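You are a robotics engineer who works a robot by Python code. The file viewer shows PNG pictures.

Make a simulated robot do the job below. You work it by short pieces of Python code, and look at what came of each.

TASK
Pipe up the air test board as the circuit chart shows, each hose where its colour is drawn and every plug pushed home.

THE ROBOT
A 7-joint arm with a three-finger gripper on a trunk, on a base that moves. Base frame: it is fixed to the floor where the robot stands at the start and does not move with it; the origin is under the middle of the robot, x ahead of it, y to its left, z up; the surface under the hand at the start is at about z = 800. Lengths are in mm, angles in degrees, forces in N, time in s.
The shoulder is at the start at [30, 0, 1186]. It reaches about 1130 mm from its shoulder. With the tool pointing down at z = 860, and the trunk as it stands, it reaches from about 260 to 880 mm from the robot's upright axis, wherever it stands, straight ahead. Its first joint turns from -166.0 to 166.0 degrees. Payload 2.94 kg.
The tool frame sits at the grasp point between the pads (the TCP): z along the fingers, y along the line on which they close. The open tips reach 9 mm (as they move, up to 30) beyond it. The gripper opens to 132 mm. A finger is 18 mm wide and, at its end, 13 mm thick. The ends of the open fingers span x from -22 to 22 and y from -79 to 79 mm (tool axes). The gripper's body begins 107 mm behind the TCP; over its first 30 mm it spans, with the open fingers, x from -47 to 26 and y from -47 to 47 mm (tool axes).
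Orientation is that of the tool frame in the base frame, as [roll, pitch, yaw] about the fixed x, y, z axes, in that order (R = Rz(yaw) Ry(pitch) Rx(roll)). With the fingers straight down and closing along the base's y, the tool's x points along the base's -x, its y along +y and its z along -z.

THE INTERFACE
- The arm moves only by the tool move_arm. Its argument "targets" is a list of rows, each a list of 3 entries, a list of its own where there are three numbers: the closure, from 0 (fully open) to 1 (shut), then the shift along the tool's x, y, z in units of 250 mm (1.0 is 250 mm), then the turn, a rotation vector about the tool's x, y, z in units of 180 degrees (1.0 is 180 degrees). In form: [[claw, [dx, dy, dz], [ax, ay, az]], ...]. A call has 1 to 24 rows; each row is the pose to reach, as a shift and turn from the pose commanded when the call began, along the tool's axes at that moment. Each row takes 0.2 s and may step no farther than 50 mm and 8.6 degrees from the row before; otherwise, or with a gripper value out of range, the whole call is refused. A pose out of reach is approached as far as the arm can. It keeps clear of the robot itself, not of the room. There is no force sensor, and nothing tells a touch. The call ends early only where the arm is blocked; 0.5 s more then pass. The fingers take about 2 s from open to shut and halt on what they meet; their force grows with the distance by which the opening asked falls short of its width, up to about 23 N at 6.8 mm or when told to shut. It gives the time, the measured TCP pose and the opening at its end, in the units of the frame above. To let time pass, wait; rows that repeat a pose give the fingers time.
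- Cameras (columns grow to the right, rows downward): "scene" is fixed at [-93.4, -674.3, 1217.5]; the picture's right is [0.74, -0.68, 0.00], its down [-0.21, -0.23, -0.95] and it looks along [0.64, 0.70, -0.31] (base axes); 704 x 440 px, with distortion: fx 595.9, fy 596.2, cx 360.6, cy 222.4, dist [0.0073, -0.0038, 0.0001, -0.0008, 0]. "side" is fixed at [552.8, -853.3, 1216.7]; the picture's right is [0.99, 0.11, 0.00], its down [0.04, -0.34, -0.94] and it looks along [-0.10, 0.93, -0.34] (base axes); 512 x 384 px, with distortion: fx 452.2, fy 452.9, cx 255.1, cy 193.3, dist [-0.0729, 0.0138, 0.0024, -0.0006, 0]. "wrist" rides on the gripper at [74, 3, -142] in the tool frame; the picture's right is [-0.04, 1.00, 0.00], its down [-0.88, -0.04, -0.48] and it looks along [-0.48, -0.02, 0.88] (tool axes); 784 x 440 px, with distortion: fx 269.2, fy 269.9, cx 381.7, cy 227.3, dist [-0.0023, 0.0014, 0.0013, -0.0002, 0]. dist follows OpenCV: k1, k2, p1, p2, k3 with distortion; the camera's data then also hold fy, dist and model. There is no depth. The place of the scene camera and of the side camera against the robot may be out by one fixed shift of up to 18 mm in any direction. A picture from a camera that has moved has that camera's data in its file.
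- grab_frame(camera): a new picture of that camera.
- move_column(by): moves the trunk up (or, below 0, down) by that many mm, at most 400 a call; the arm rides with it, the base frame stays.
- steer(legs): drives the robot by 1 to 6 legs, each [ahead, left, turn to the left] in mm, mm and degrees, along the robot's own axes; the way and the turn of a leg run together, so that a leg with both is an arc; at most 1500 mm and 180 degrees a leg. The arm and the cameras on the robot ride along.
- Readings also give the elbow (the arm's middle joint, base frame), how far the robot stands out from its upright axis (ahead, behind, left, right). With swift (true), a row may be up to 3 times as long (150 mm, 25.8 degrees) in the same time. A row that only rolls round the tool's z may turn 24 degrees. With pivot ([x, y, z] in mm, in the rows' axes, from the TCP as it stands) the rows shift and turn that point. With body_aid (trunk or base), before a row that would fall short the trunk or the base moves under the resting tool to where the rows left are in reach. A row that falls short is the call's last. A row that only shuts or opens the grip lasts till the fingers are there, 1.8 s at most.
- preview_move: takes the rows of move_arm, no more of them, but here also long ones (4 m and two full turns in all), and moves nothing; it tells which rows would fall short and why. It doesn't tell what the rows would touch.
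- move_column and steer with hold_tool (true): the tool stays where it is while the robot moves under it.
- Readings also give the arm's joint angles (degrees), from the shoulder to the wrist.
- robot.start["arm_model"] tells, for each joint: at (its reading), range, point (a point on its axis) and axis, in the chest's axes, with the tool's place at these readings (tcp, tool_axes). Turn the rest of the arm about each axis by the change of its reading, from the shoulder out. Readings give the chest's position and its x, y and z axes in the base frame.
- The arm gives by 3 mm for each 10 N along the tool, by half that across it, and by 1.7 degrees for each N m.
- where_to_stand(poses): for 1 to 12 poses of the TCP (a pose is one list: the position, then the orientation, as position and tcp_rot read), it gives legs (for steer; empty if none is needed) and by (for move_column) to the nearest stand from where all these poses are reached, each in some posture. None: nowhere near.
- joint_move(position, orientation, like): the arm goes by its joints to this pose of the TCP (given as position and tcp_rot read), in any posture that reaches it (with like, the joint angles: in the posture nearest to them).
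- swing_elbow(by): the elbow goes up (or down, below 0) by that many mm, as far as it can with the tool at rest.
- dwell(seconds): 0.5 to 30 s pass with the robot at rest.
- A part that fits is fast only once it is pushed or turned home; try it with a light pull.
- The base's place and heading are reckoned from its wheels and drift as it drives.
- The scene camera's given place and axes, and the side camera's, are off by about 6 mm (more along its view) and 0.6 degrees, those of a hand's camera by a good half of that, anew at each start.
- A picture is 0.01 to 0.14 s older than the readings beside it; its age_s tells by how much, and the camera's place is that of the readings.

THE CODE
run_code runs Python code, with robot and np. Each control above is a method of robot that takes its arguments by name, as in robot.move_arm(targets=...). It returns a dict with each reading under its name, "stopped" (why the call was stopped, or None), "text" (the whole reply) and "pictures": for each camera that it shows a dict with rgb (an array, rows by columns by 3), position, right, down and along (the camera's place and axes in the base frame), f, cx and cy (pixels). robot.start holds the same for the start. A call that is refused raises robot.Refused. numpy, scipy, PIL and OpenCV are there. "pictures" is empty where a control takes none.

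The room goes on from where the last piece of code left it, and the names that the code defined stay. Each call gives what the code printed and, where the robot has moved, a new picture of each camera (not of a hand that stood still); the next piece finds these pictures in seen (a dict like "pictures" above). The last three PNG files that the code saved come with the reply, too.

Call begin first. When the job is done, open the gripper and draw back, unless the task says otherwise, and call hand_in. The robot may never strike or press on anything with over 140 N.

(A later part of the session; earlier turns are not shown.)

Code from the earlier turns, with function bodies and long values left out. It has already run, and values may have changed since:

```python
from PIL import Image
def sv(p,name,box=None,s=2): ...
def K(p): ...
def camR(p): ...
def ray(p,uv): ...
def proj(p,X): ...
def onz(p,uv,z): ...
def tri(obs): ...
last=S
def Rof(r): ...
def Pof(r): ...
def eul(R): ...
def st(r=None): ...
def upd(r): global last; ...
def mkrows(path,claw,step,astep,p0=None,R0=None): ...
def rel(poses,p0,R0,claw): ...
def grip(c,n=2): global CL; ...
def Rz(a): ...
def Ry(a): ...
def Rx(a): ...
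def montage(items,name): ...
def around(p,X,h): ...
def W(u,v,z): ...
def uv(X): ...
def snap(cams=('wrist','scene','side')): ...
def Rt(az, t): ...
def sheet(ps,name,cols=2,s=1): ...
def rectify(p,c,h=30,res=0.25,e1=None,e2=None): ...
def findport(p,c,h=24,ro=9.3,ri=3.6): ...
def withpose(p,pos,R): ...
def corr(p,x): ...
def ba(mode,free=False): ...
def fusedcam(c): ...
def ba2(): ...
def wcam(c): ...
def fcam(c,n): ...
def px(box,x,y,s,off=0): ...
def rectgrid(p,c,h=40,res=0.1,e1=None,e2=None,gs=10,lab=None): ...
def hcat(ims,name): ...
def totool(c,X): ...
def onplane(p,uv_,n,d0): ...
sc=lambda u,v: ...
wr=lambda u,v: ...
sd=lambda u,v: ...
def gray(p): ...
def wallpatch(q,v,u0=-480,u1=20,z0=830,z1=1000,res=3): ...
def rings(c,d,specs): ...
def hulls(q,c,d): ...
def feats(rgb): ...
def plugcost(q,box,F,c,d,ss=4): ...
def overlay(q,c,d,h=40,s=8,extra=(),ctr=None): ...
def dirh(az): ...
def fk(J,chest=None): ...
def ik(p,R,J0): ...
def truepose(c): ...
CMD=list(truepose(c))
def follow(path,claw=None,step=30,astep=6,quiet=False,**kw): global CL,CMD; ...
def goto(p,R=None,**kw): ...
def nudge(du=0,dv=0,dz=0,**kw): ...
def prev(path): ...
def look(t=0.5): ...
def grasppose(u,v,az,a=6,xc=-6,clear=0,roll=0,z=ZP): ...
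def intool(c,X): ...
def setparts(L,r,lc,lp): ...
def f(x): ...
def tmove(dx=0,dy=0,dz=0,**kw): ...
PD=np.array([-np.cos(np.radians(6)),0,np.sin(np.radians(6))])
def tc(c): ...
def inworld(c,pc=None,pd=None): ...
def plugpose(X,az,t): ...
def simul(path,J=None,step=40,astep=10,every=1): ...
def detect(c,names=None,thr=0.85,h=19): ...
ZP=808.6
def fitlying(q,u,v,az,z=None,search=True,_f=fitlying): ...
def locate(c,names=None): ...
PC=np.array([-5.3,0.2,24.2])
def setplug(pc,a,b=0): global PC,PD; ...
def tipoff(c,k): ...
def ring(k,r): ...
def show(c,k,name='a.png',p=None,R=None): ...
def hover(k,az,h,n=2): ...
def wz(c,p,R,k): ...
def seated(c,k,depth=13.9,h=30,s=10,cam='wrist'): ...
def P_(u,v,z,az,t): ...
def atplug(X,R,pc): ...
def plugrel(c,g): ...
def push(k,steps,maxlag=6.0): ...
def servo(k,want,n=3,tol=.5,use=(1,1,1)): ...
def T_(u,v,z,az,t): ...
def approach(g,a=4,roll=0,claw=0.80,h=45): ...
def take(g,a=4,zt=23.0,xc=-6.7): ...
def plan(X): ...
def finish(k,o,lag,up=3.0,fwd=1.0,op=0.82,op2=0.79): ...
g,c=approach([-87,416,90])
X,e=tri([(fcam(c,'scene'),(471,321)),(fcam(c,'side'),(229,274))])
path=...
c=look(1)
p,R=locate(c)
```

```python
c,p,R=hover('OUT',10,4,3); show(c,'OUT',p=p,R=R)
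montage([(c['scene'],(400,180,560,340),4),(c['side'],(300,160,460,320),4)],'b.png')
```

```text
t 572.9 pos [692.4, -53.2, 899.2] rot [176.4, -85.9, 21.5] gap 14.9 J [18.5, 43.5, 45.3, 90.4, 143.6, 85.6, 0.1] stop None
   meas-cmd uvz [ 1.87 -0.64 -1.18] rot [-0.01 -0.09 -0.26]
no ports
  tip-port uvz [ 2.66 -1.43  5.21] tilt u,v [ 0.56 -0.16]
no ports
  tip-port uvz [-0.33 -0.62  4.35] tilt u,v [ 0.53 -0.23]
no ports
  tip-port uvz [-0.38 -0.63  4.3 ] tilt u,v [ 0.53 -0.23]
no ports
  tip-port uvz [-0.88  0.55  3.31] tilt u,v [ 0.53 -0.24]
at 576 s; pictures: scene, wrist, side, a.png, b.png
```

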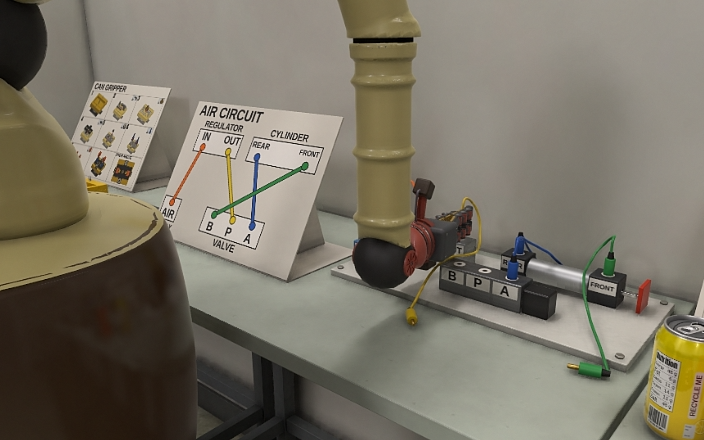

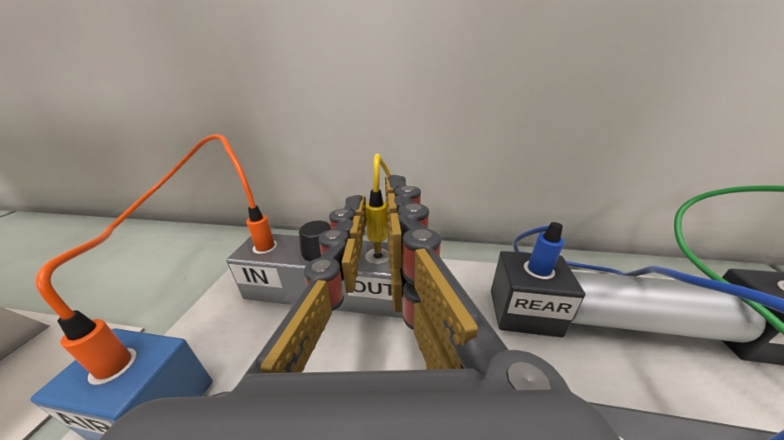

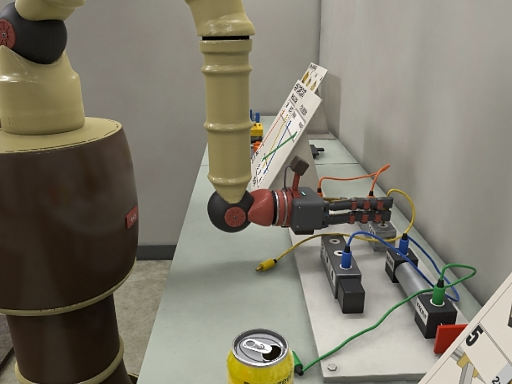

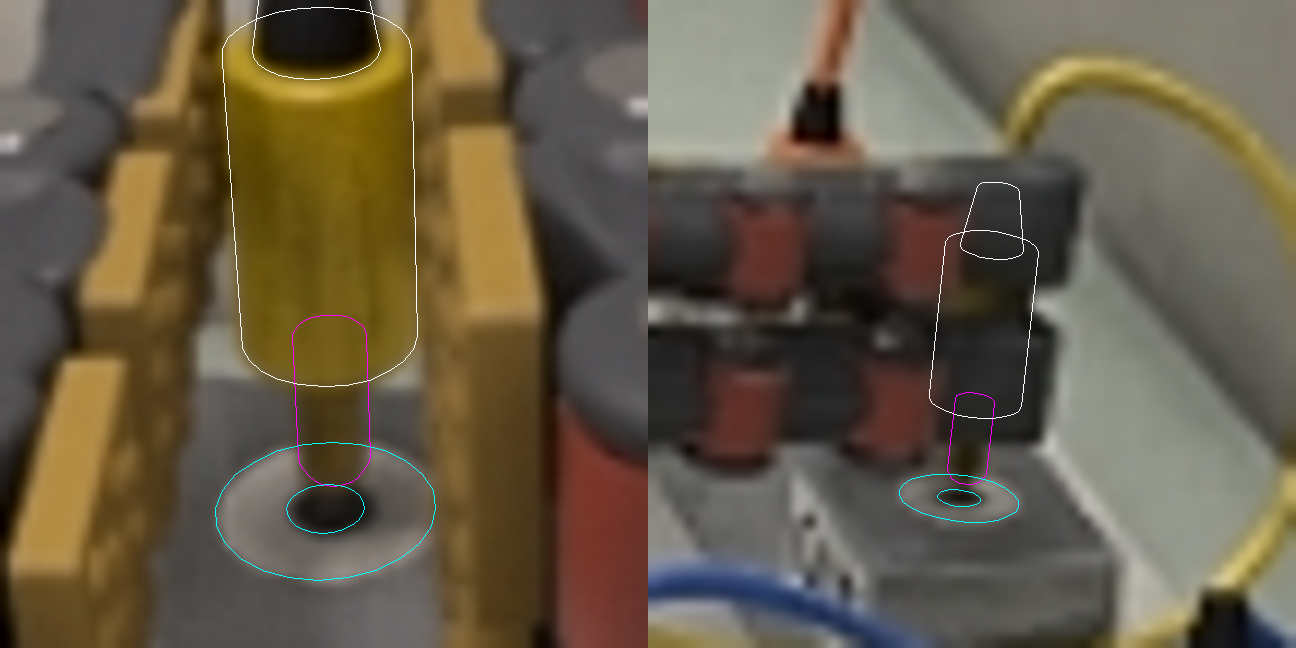

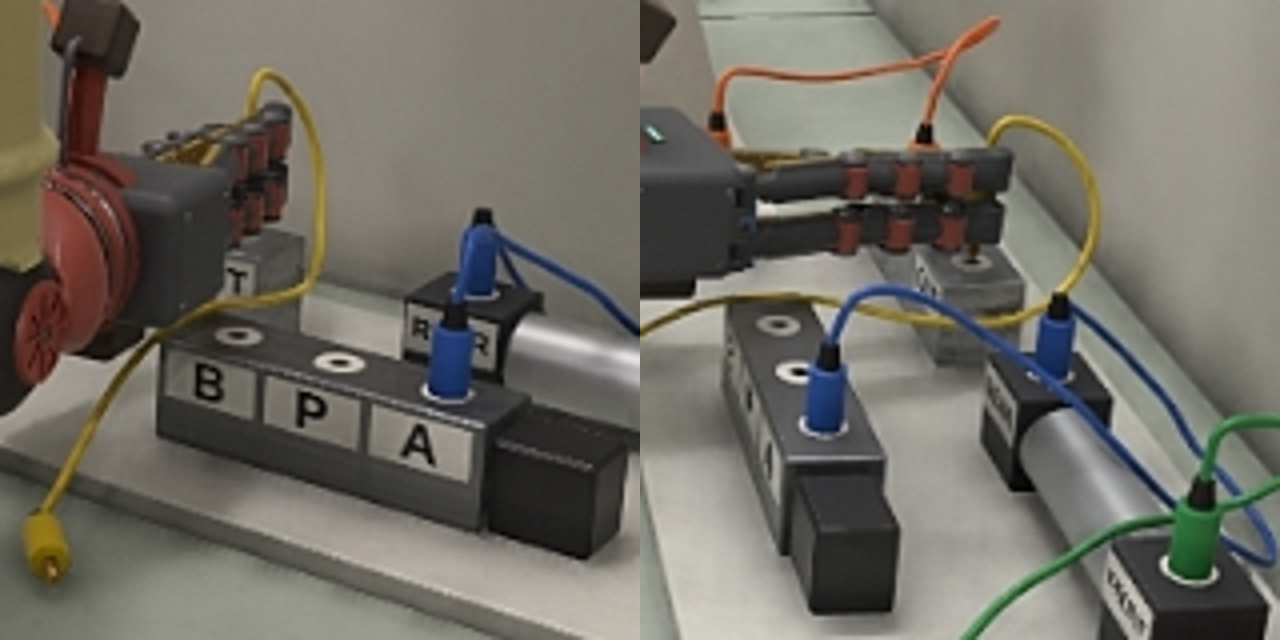

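```python
nudge(0.6,-0.4,0,quiet=True)
c,o,lag=push('OUT',[-4,-3,-4,-4,-3,-2.5,-2,-2],maxlag=4.2)
```

```text
no ports
  tip-port uvz [-0.06  0.81 -1.13] tilt u,v [ 0.54 -0.26]
   lag [ 1.11 -1.32 -2.22] 14.9
no ports
  tip-port uvz [-1.17 -0.05 -3.44] tilt u,v [ 0.55 -0.1 ]
   lag [-0.04 -2.28 -1.59] 14.9
no ports
  tip-port uvz [-0.14  0.67 -6.63] tilt u,v [ 0.52 -0.13]
   lag [ 1.06 -1.55 -0.77] 14.9
no ports
  tip-port uvz [ 0.23  0.45 -8.55] tilt u,v [ 0.5  -0.06]
   lag [ 1.36 -1.81  1.29] 14.9
no ports
  tip-port uvz [ -0.09   0.91 -10.19] tilt u,v [0.57 0.27]
   lag [ 1.   -1.55  2.51] 14.9
no ports
  tip-port uvz [ -0.83   0.84 -14.02] tilt u,v [0.48 0.18]
   lag [ 0.34 -1.58  1.22] 14.9
no ports
  tip-port uvz [ -0.03   1.4  -14.25] tilt u,v [0.59 0.36]
   lag [ 1.02 -1.12  2.91] 14.9
no ports
  tip-port uvz [ -0.41   0.71 -14.1 ] tilt u,v [0.53 0.56]
   lag [ 0.65 -1.94  4.98] 14.9
at 586 s; pictures: scene, wrist, side, a.png
```

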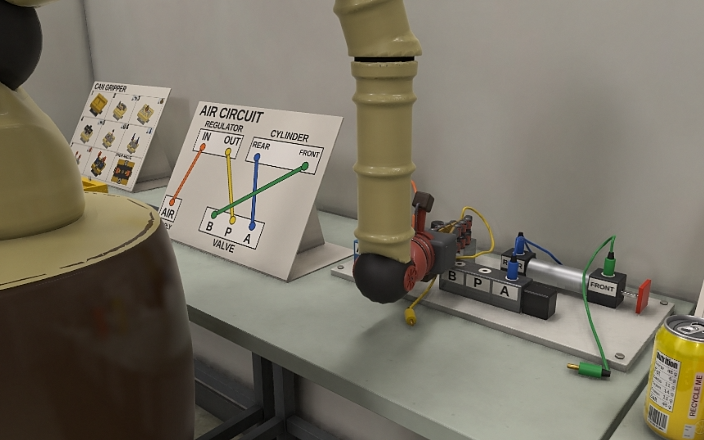

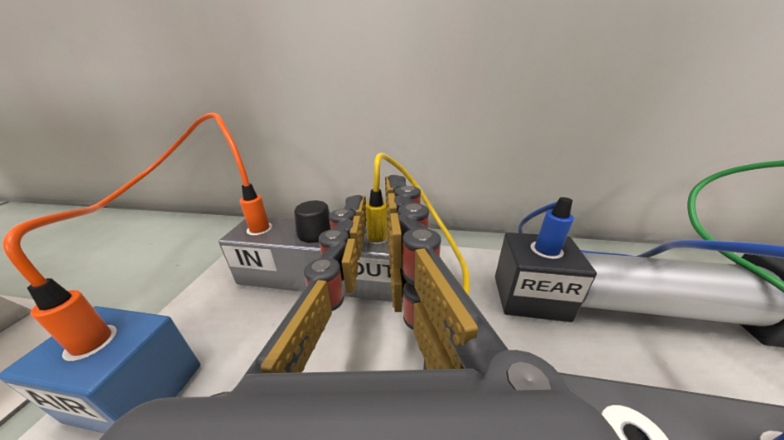

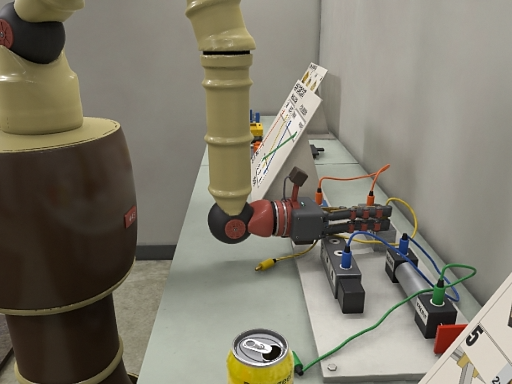

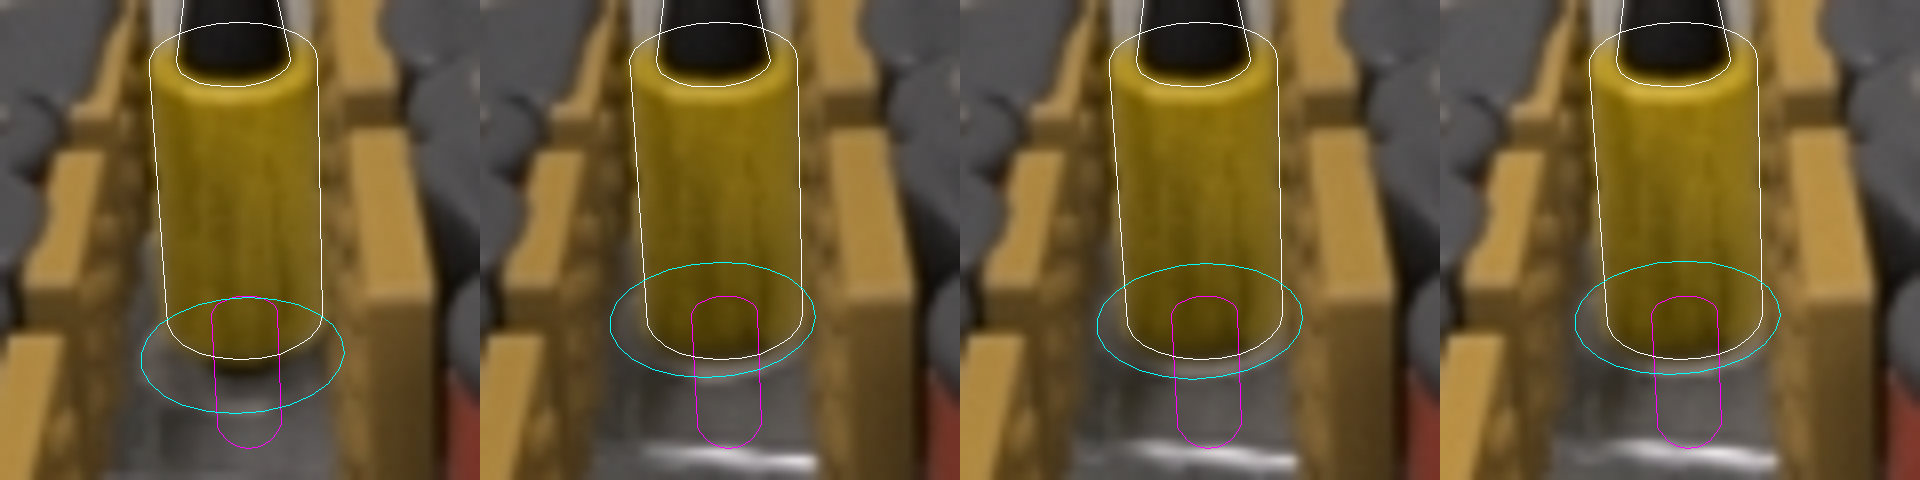

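```python
finish('OUT',o,lag,up=2.0,fwd=0.5,op=0.84,op2=0.83)
Image.open('a.png').save('b.png')
goto(CMD[0]-CMD[1][:,2]*14+[0,0,4],step=4,quiet=True); nudge(dz=20,dv=-8,step=8,quiet=True); nudge(dv=-20,dz=55,step=15,quiet=True)
c=look(); Xo=onz(fcam(c,'scene'),(411,316),ZP); print(uv(Xo))
follow([T_(-170,600,1030,12,82),T_(-200,510,1030,25,45),T_(-205,460,1000,35,5),T_(-205,460,950,35,-4)],claw=0.8,step=35,astep=7)
c=look(); q=wcam(c); rectgrid(q,W(-200,500,ZP),100,0.25,gs=20,lab=1).save('a.png')
```

```text
t 588.4 pos [695.5, -56.1, 879.8] rot [177.7, -86.4, 20.1] gap 20.4 J [18.7, 46.8, 45.3, 87.4, 143.4, 86.3, 0.0] stop None
no ports
  tip-port uvz [ -1.21   1.06 -14.27] tilt u,v [0.77 0.27]
no ports
  tip-port uvz [  1.14   0.22 -14.08] tilt u,v [0.77 0.02]
no ports
  tip-port uvz [ -0.2   -0.16 -13.17] tilt u,v [ 0.85 -0.25]
no ports
  tip-port uvz [  0.3   -0.32 -12.09] tilt u,v [ 0.83 -0.18]
t 594.1 pos [694.4, -54.6, 882.5] rot [179.5, -86.0, 18.3] gap 14.9 J [18.6, 46.0, 45.4, 88.2, 143.6, 86.0, 0.1] stop None
no ports
  tip-port uvz [  0.74   0.77 -11.02] tilt u,v [ 0.77 -0.12]
no ports
  tip-port uvz [  0.36   0.88 -11.42] tilt u,v [0.84 0.69]
   lag [ 0.72 -2.2   2.89] 14.9
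no ports
  tip-port uvz [  0.02   1.34 -12.66] tilt u,v [0.86 0.98]
   lag [ 0.36 -1.92  4.64] 14.9
no ports
  tip-port uvz [ -0.37   1.72 -11.46] tilt u,v [0.86 1.22]
   lag [-0.06 -1.7   7.1 ] 14.9
  moved by -0.4395616012401433
no ports
  tip-port uvz [  0.35   1.01 -12.36] tilt u,v [ 0.66 -0.03]
   pull lag [ 0.91 -1.62 -2.86] rose -0.8957495180122805
t 602.3 pos [695.8, -53.8, 881.3] rot [178.4, -86.1, 19.4] gap 22.4 J [18.4, 46.4, 45.5, 87.8, 143.8, 86.2, -0.1] stop None
no ports
[-201.14  477.65  808.6 ]
t 611.1 pos [483.4, -140.0, 949.4] rot [179.9, 4.0, 43.0] gap 26.5 J [15.3, 26.8, 6.6, 120.4, -7.3, 28.1, 128.2] stop None
   meas-cmd uvz [-0.11 -0.43 -0.6 ] rot [-0.11  0.   -0.1 ]
at 612 s; pictures: scene, wrist, side, b.png, a.png
```

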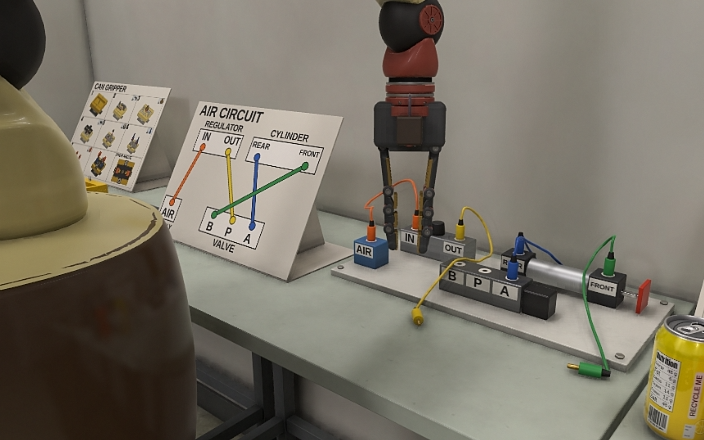

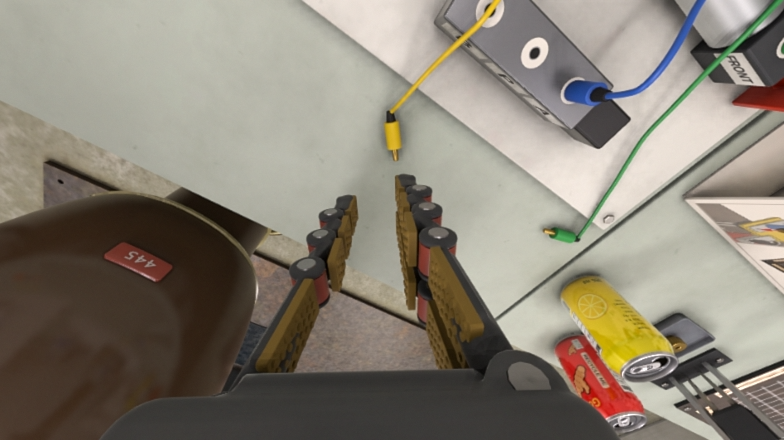

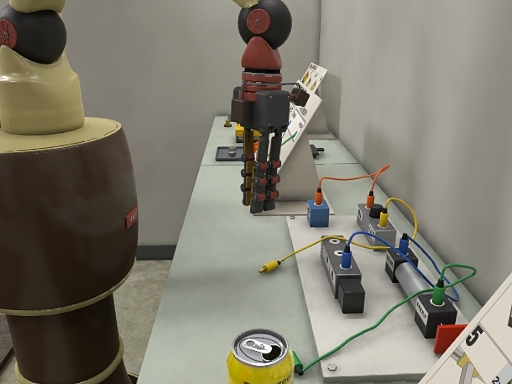

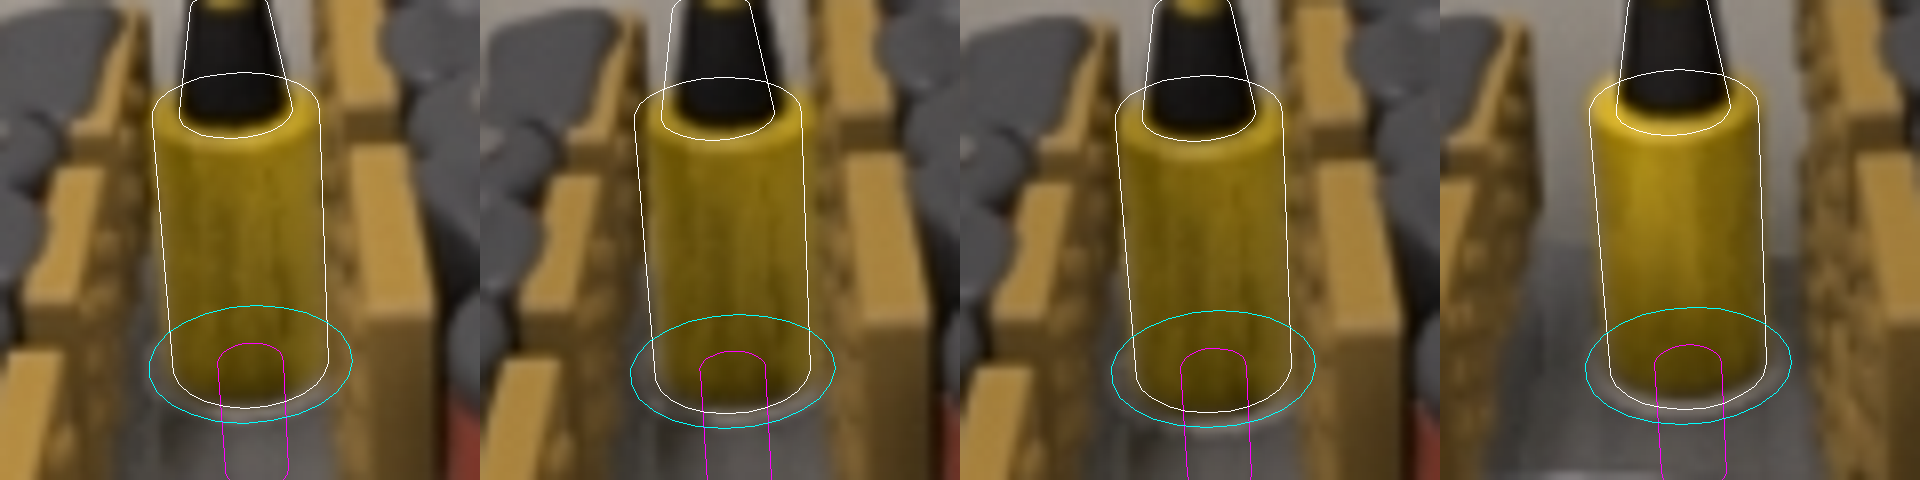

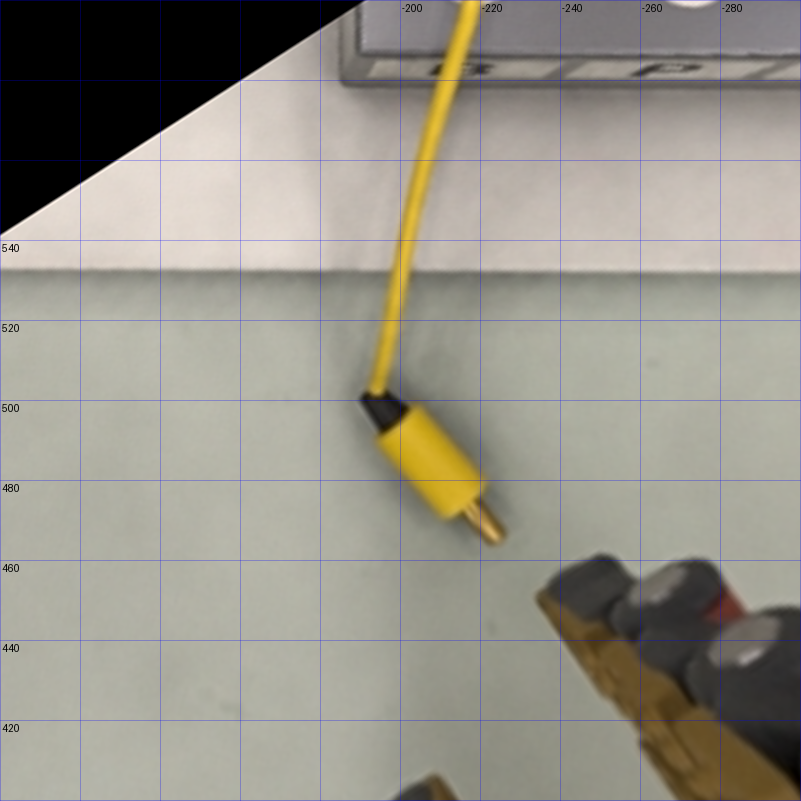

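```python
g=fitlying(q,-208,484,40); print(g)
g,c=approach(g,claw=0.82)
```

```text
[-206.97  485.51   41.01]
seen [-206.18  486.35   40.71]
  ports ['P'] res 0.01
  plug [-205.84  485.57   41.1 ] in tool [-6.25 -0.06 35.32] lag [-0.24 -1.92 -1.05]
at 616 s; pictures: scene, wrist, side, a.png
```

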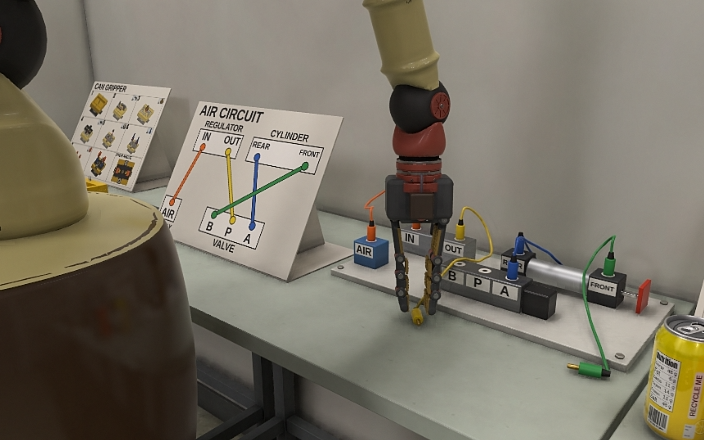

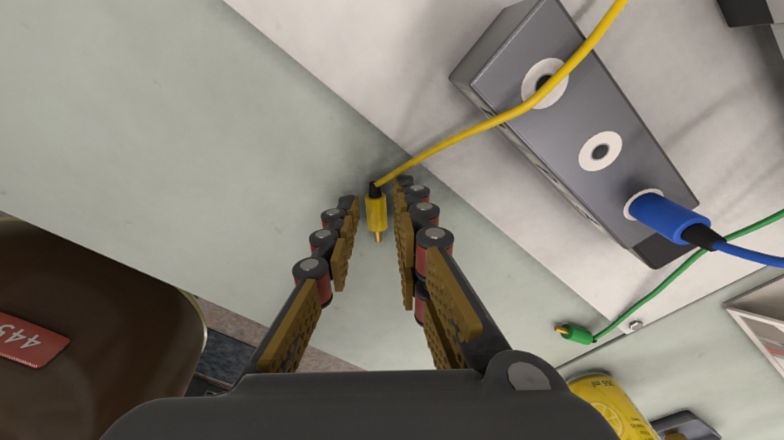

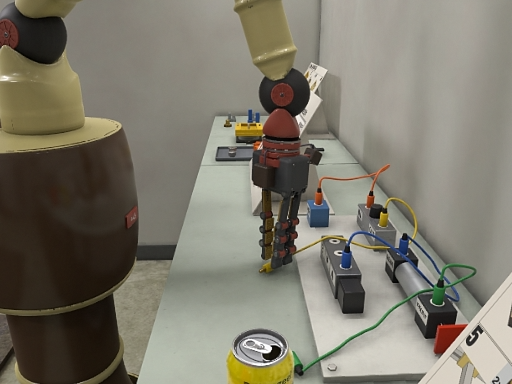

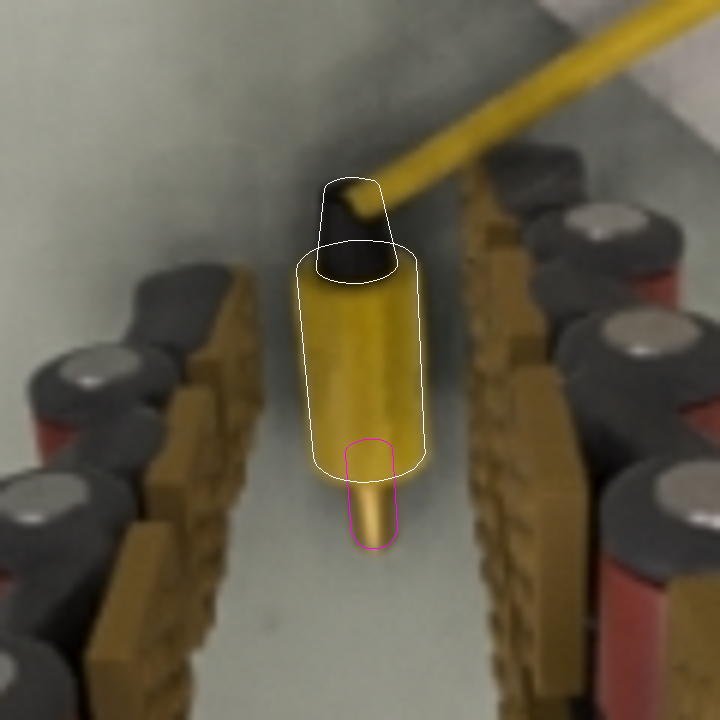

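```python
c=take(g,xc=-6.7)
```

```text
ports ['P'] res 0.01
  e [ 0.46 -0.05  9.32]
  ports ['P'] res 0.0
  e [-0.32 -0.87  3.18]
  ports ['P'] res 0.0
  plug [-204.71  484.89   41.43] in tool [-6.53 -0.66 22.63] lag [-0.21 -1.57 -1.23]
t 621.4 pos [514.0, -130.6, 831.7] rot [179.8, 4.0, 48.7] gap 14.7 J [13.2, 40.1, 11.9, 111.4, -11.5, 18.4, 129.0] stop None
  ports ['P'] res 0.0
in tool [-6.25  0.28 22.75]
t 623.4 pos [514.5, -131.0, 881.1] rot [179.8, 4.0, 48.7] gap 14.7 J [13.3, 34.7, 10.3, 113.6, -9.2, 23.1, 126.6] stop None
   meas-cmd uvz [-0.86 -1.33 -0.85] rot [-0.21  0.   -0.09]
at 624 s; pictures: scene, wrist, side, a.png
```

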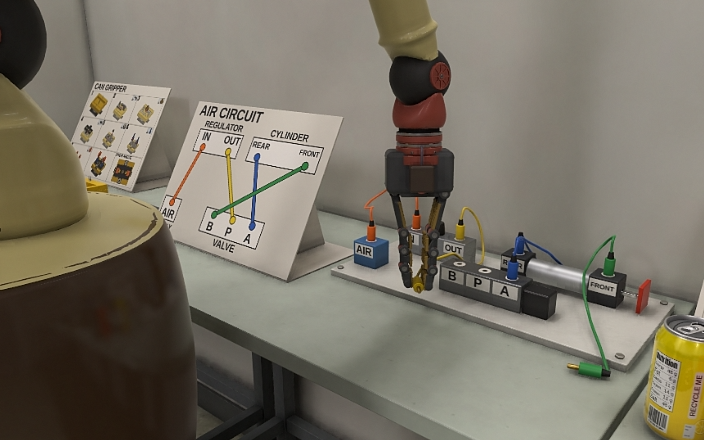

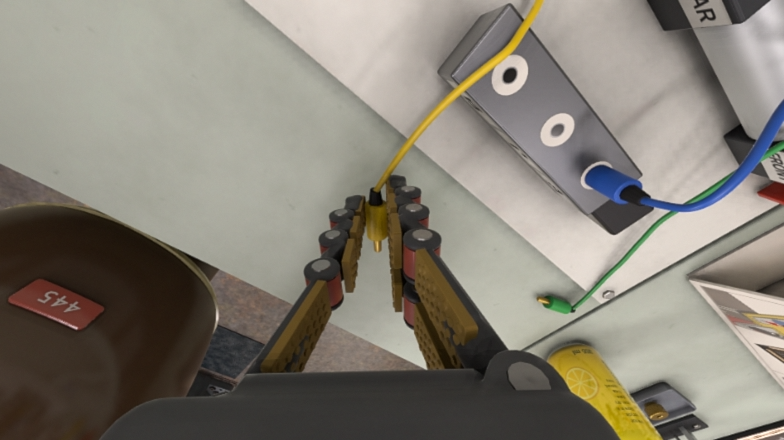

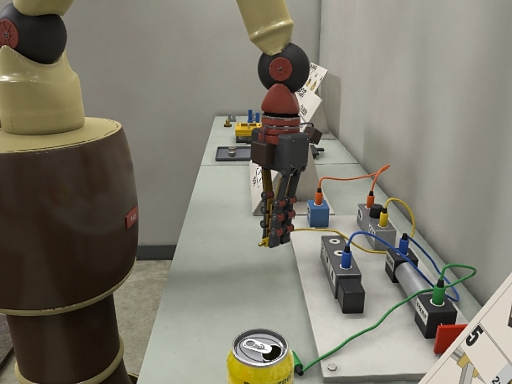

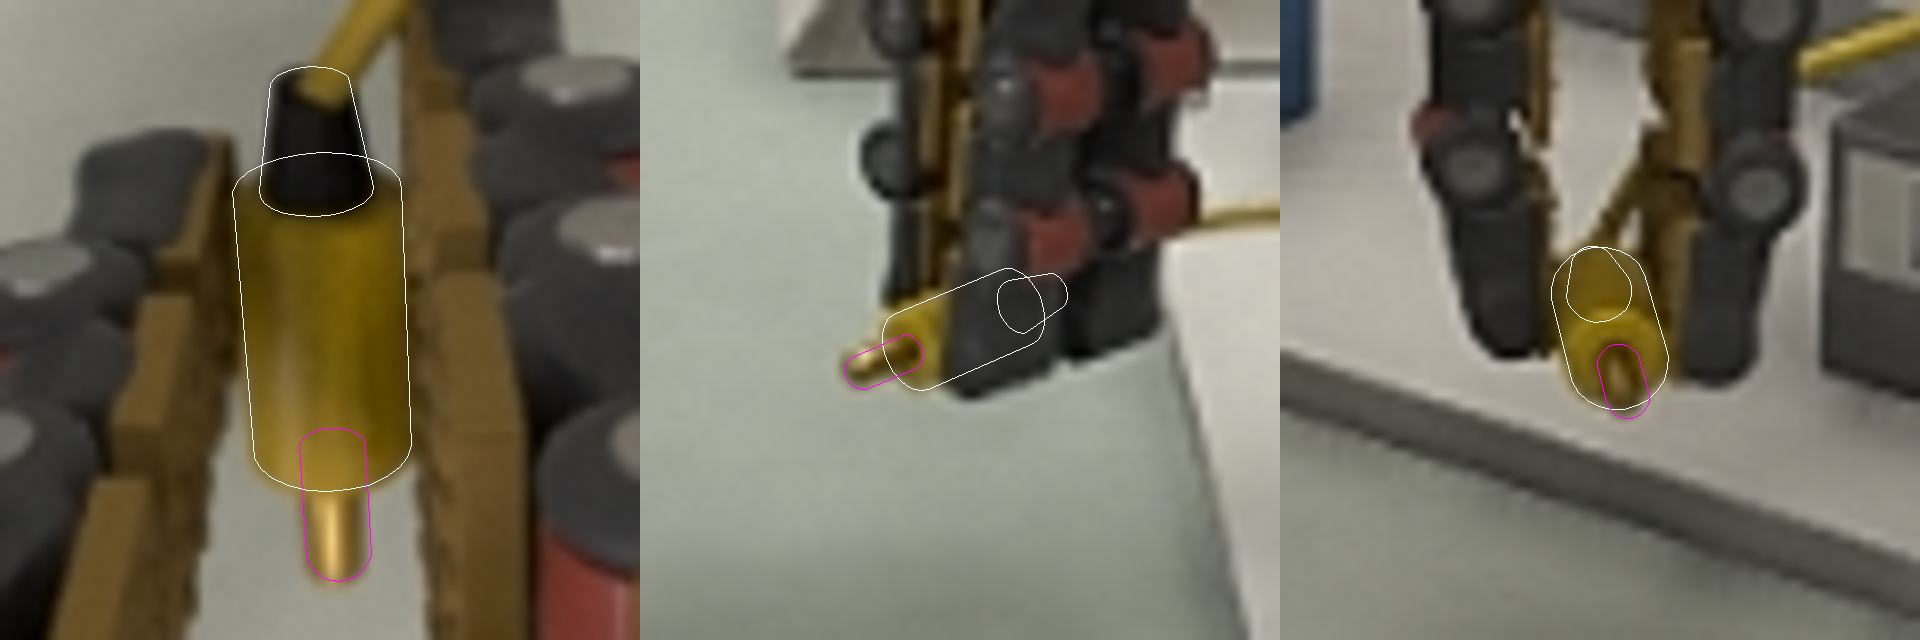

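```python
setplug([-6.9,0.2,23.3],3.5)
path=[P_(-215,500,980,41,-4),P_(-235,560,1030,35,35),P_(-250,620,1040,15,70),P_(-255,640,1000,0,86.5)]
simul(path+[P_(-253,597,930,0,86.5),P_(-253,597,868,0,86.5)],every=3); prev(path+[P_(-253,597,930,0,86.5),P_(-253,597,868,0,86.5)])
follow(path,step=14,astep=4)
c=look(1); p,R=locate(c)
hcat([overlay(tc(c),PC,PD,h=36),overlay(fcam(c,'scene'),p+R@PC,R@PD,h=24,s=12),overlay(fcam(c,'side'),p+R@PC,R@PD,h=24,s=12)],'a.png')
```

```text
[ 13.  33.   9. 113.  -8.  27. 125.] 0.0 tcp [-202.  496.  912.] wrist [-190.  510. 1180.] elbow [-113.  313. 1536.]
[ 14.  26.   4. 113.  -6.  38. 122.] 0.0 tcp [-209.  506. 1003.] wrist [-197.  520. 1270.] elbow [ -95.  264. 1580.]
[ 27.  22.   8. 113.  43.  36.  73.] 0.0 tcp [-232.  542. 1040.] wrist [-298.  449. 1283.] elbow [-137.  221. 1589.]
[ 35.  20.  17. 113.  84.  45.  38.] 0.0 tcp [-246.  573. 1054.] wrist [-333.  390. 1229.] elbow [-172.  215. 1569.]
[ 36.  23.  27. 112. 114.  62.  18.] 0.0 tcp [-255.  601. 1054.] wrist [-320.  358. 1146.] elbow [-203.  238. 1526.]
[ 30.  32.  37. 108. 142.  85.   2.] 0.0 tcp [-255.  617. 1008.] wrist [-255.  350. 1025.] elbow [-217.  303. 1435.]
[ 34.  40.  42. 104. 138.  91.  -4.] 0.0 tcp [-253.  574.  938.] wrist [-253.  307.  955.] elbow [-253.  308. 1369.]
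every row is in reach
t 632.6 pos [646.6, -168.9, 1007.5] rot [179.0, -86.3, 9.2] gap 14.7 J [30.5, 31.7, 38.0, 107.6, 141.3, 84.4, 1.5] stop None
   meas-cmd uvz [-1.37  0.08 -0.81] rot [ 0.3  -0.2  -0.08]
no ports
at 634 s; pictures: scene, wrist, side, a.png
```

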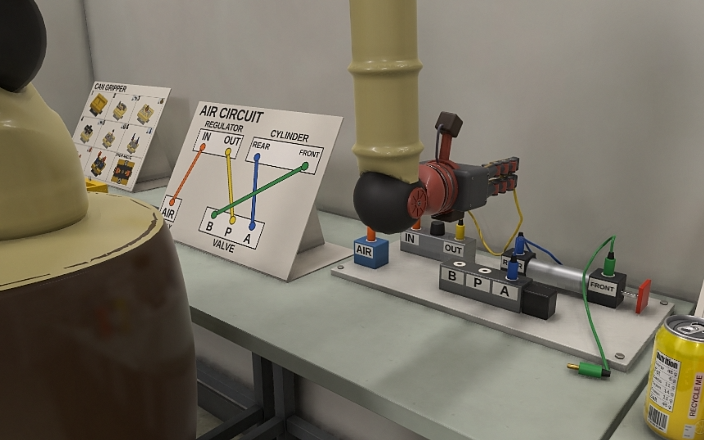

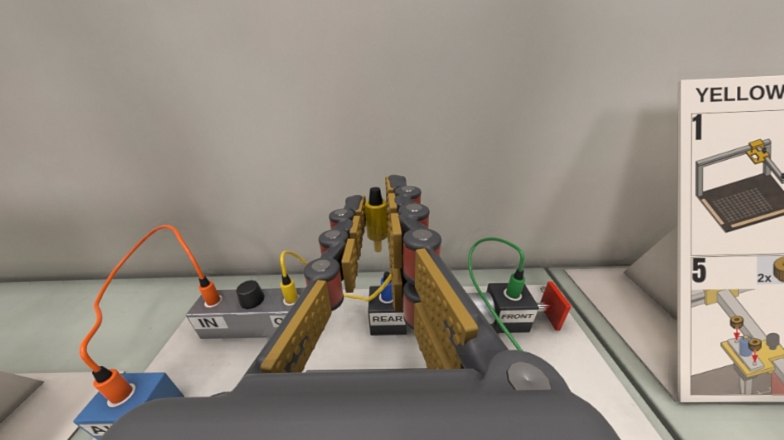

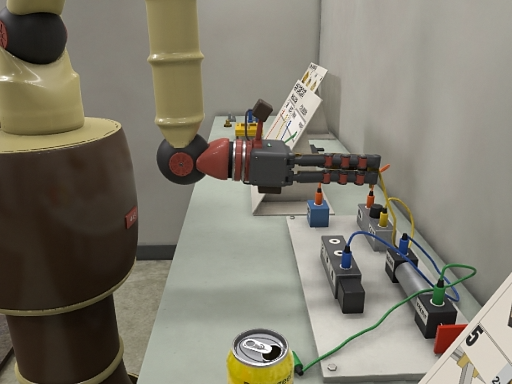

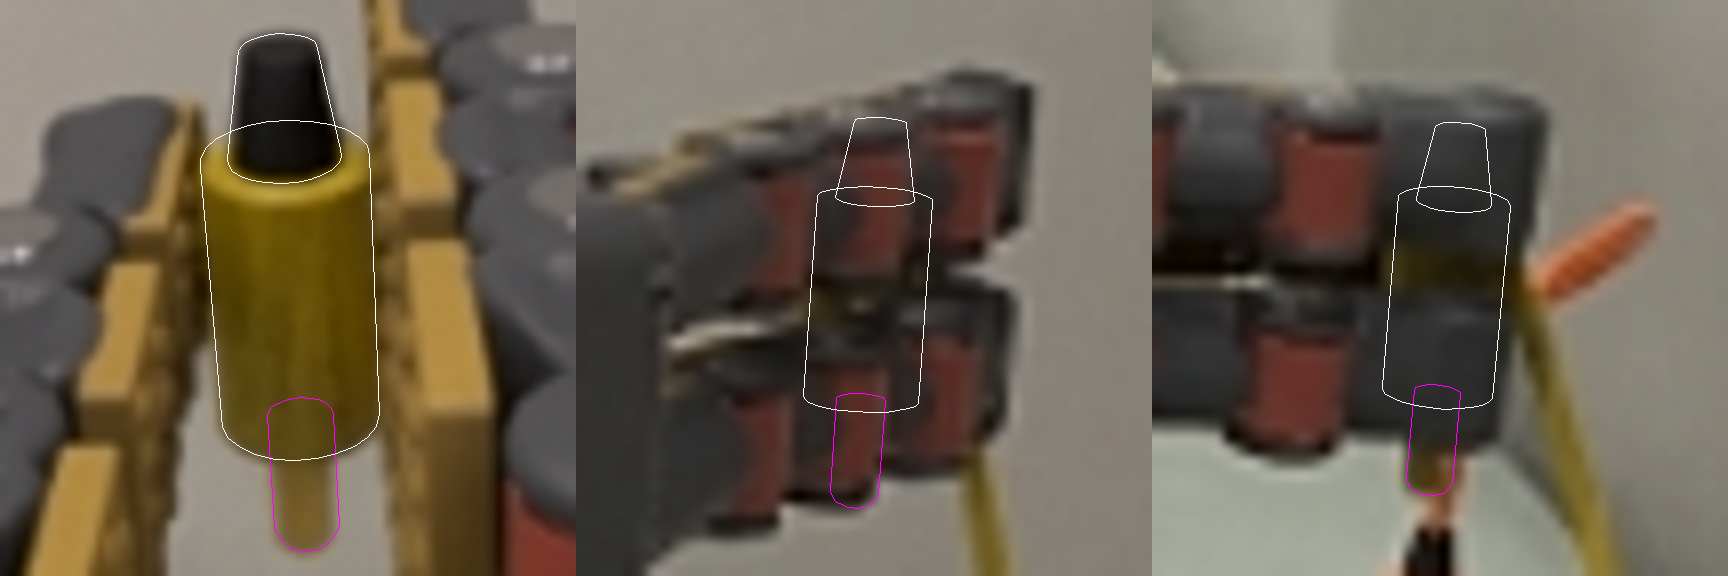

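```python
follow([P_(-254,620,950,0,86.5),P_(-253,597,920,0,86.5)],step=8,astep=3)
c,p,R=hover('P',0,4,3); show(c,'P',p=p,R=R)
montage([(c['scene'],(420,180,580,340),4),(c['side'],(290,170,450,330),4)],'b.png')
```

```text
t 637.0 pos [602.4, -171.7, 926.7] rot [178.7, -86.2, 9.3] gap 14.7 J [34.3, 40.4, 43.1, 102.8, 137.7, 91.2, -4.4] stop None
   meas-cmd uvz [-0.07 -1.08 -1.61] rot [ 0.1  -0.3  -0.09]
t 638.2 pos [602.4, -170.5, 897.3] rot [178.9, -86.3, 9.2] gap 14.7 J [34.3, 44.7, 43.9, 99.1, 137.7, 92.2, -5.4] stop None
   meas-cmd uvz [ 1.44 -0.82 -1.13] rot [ 0.2  -0.2  -0.08]
no ports
  tip-port uvz [ 1.26 -1.52  5.46] tilt u,v [-0.05 -0.24]
no ports
  tip-port uvz [-1.2  -0.15  3.25] tilt u,v [-0.04 -0.24]
no ports
  tip-port uvz [0.01 0.26 4.42] tilt u,v [-0.08 -0.24]
at 641 s; pictures: scene, wrist, side, a.png, b.png
```

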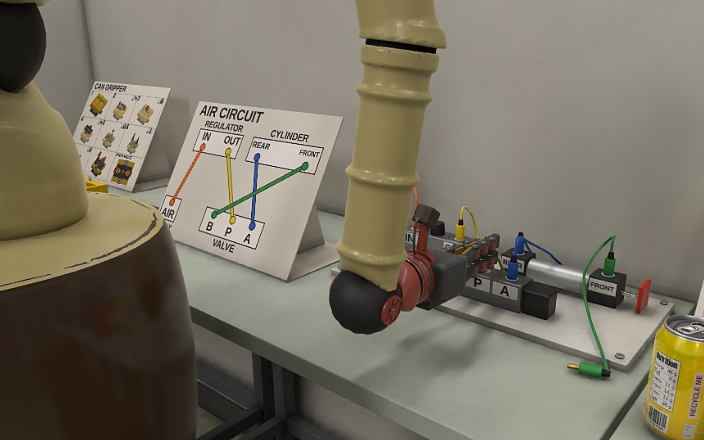

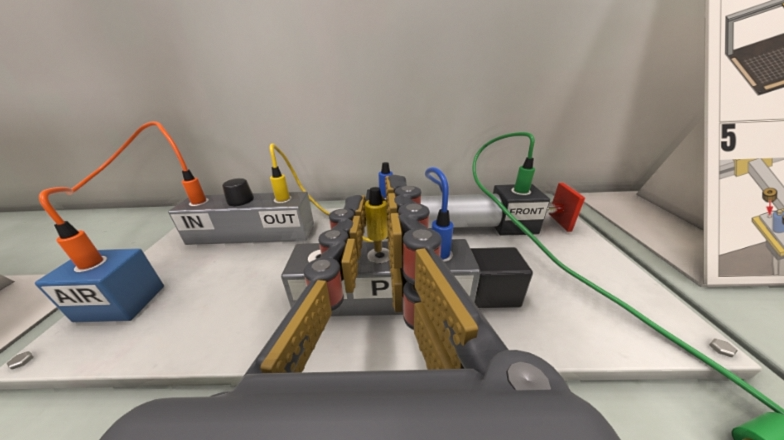

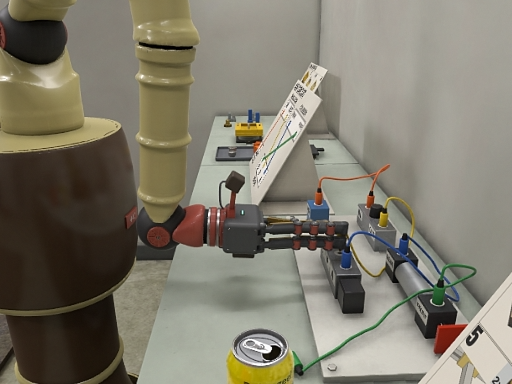

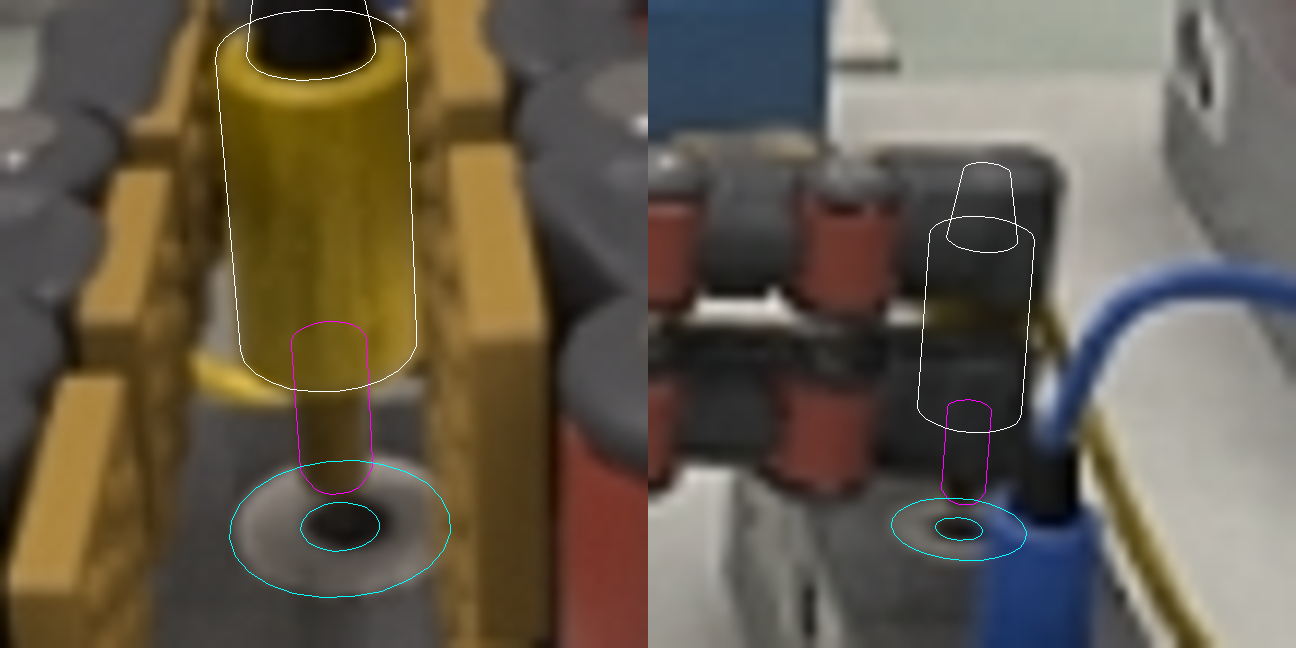

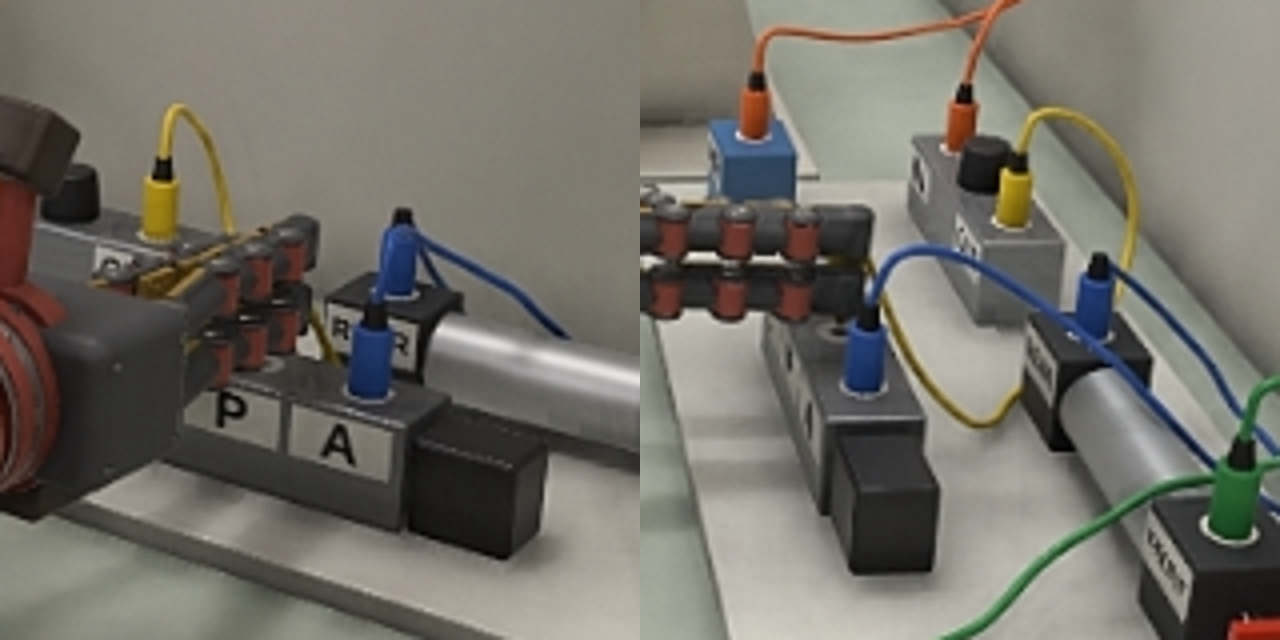

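```python
nudge(-0.5,0,0,quiet=True)
c,o,lag=push('P',[-4.5,-3,-4,-4,-3,-2.5,-2,-2],maxlag=4.2)
```

```text
no ports
  tip-port uvz [ 0.35  0.07 -0.48] tilt u,v [-0.07 -0.22]
   lag [ 0.9  -1.46 -2.19] 14.7
no ports
  tip-port uvz [-0.15 -0.5  -2.38] tilt u,v [-0.23 -0.21]
   lag [ 0.56 -2.04 -1.09] 14.7
no ports
  tip-port uvz [-0.13 -0.42 -6.38] tilt u,v [0.   0.09]
   lag [ 0.46 -2.14 -1.21] 14.7
no ports
  tip-port uvz [-0.62 -0.83 -8.63] tilt u,v [0.04 0.32]
   lag [-0.08 -2.69  0.45] 14.7
no ports
  tip-port uvz [-0.24 -0.41 -9.81] tilt u,v [0.06 0.54]
   lag [ 0.24 -2.4   2.19] 14.7
no ports
  tip-port uvz [ -0.19  -0.48 -11.72] tilt u,v [0.02 0.61]
   lag [ 0.4  -2.52  2.74] 14.7
no ports
  tip-port uvz [ -0.52   0.09 -12.83] tilt u,v [-0.09  0.95]
   lag [ 0.05 -2.16  3.5 ] 14.7
no ports
  tip-port uvz [ -0.38  -0.09 -12.1 ] tilt u,v [-0.24  1.39]
   lag [ 0.27 -2.6   6.04] 14.7
at 651 s; pictures: scene, wrist, side, a.png
```

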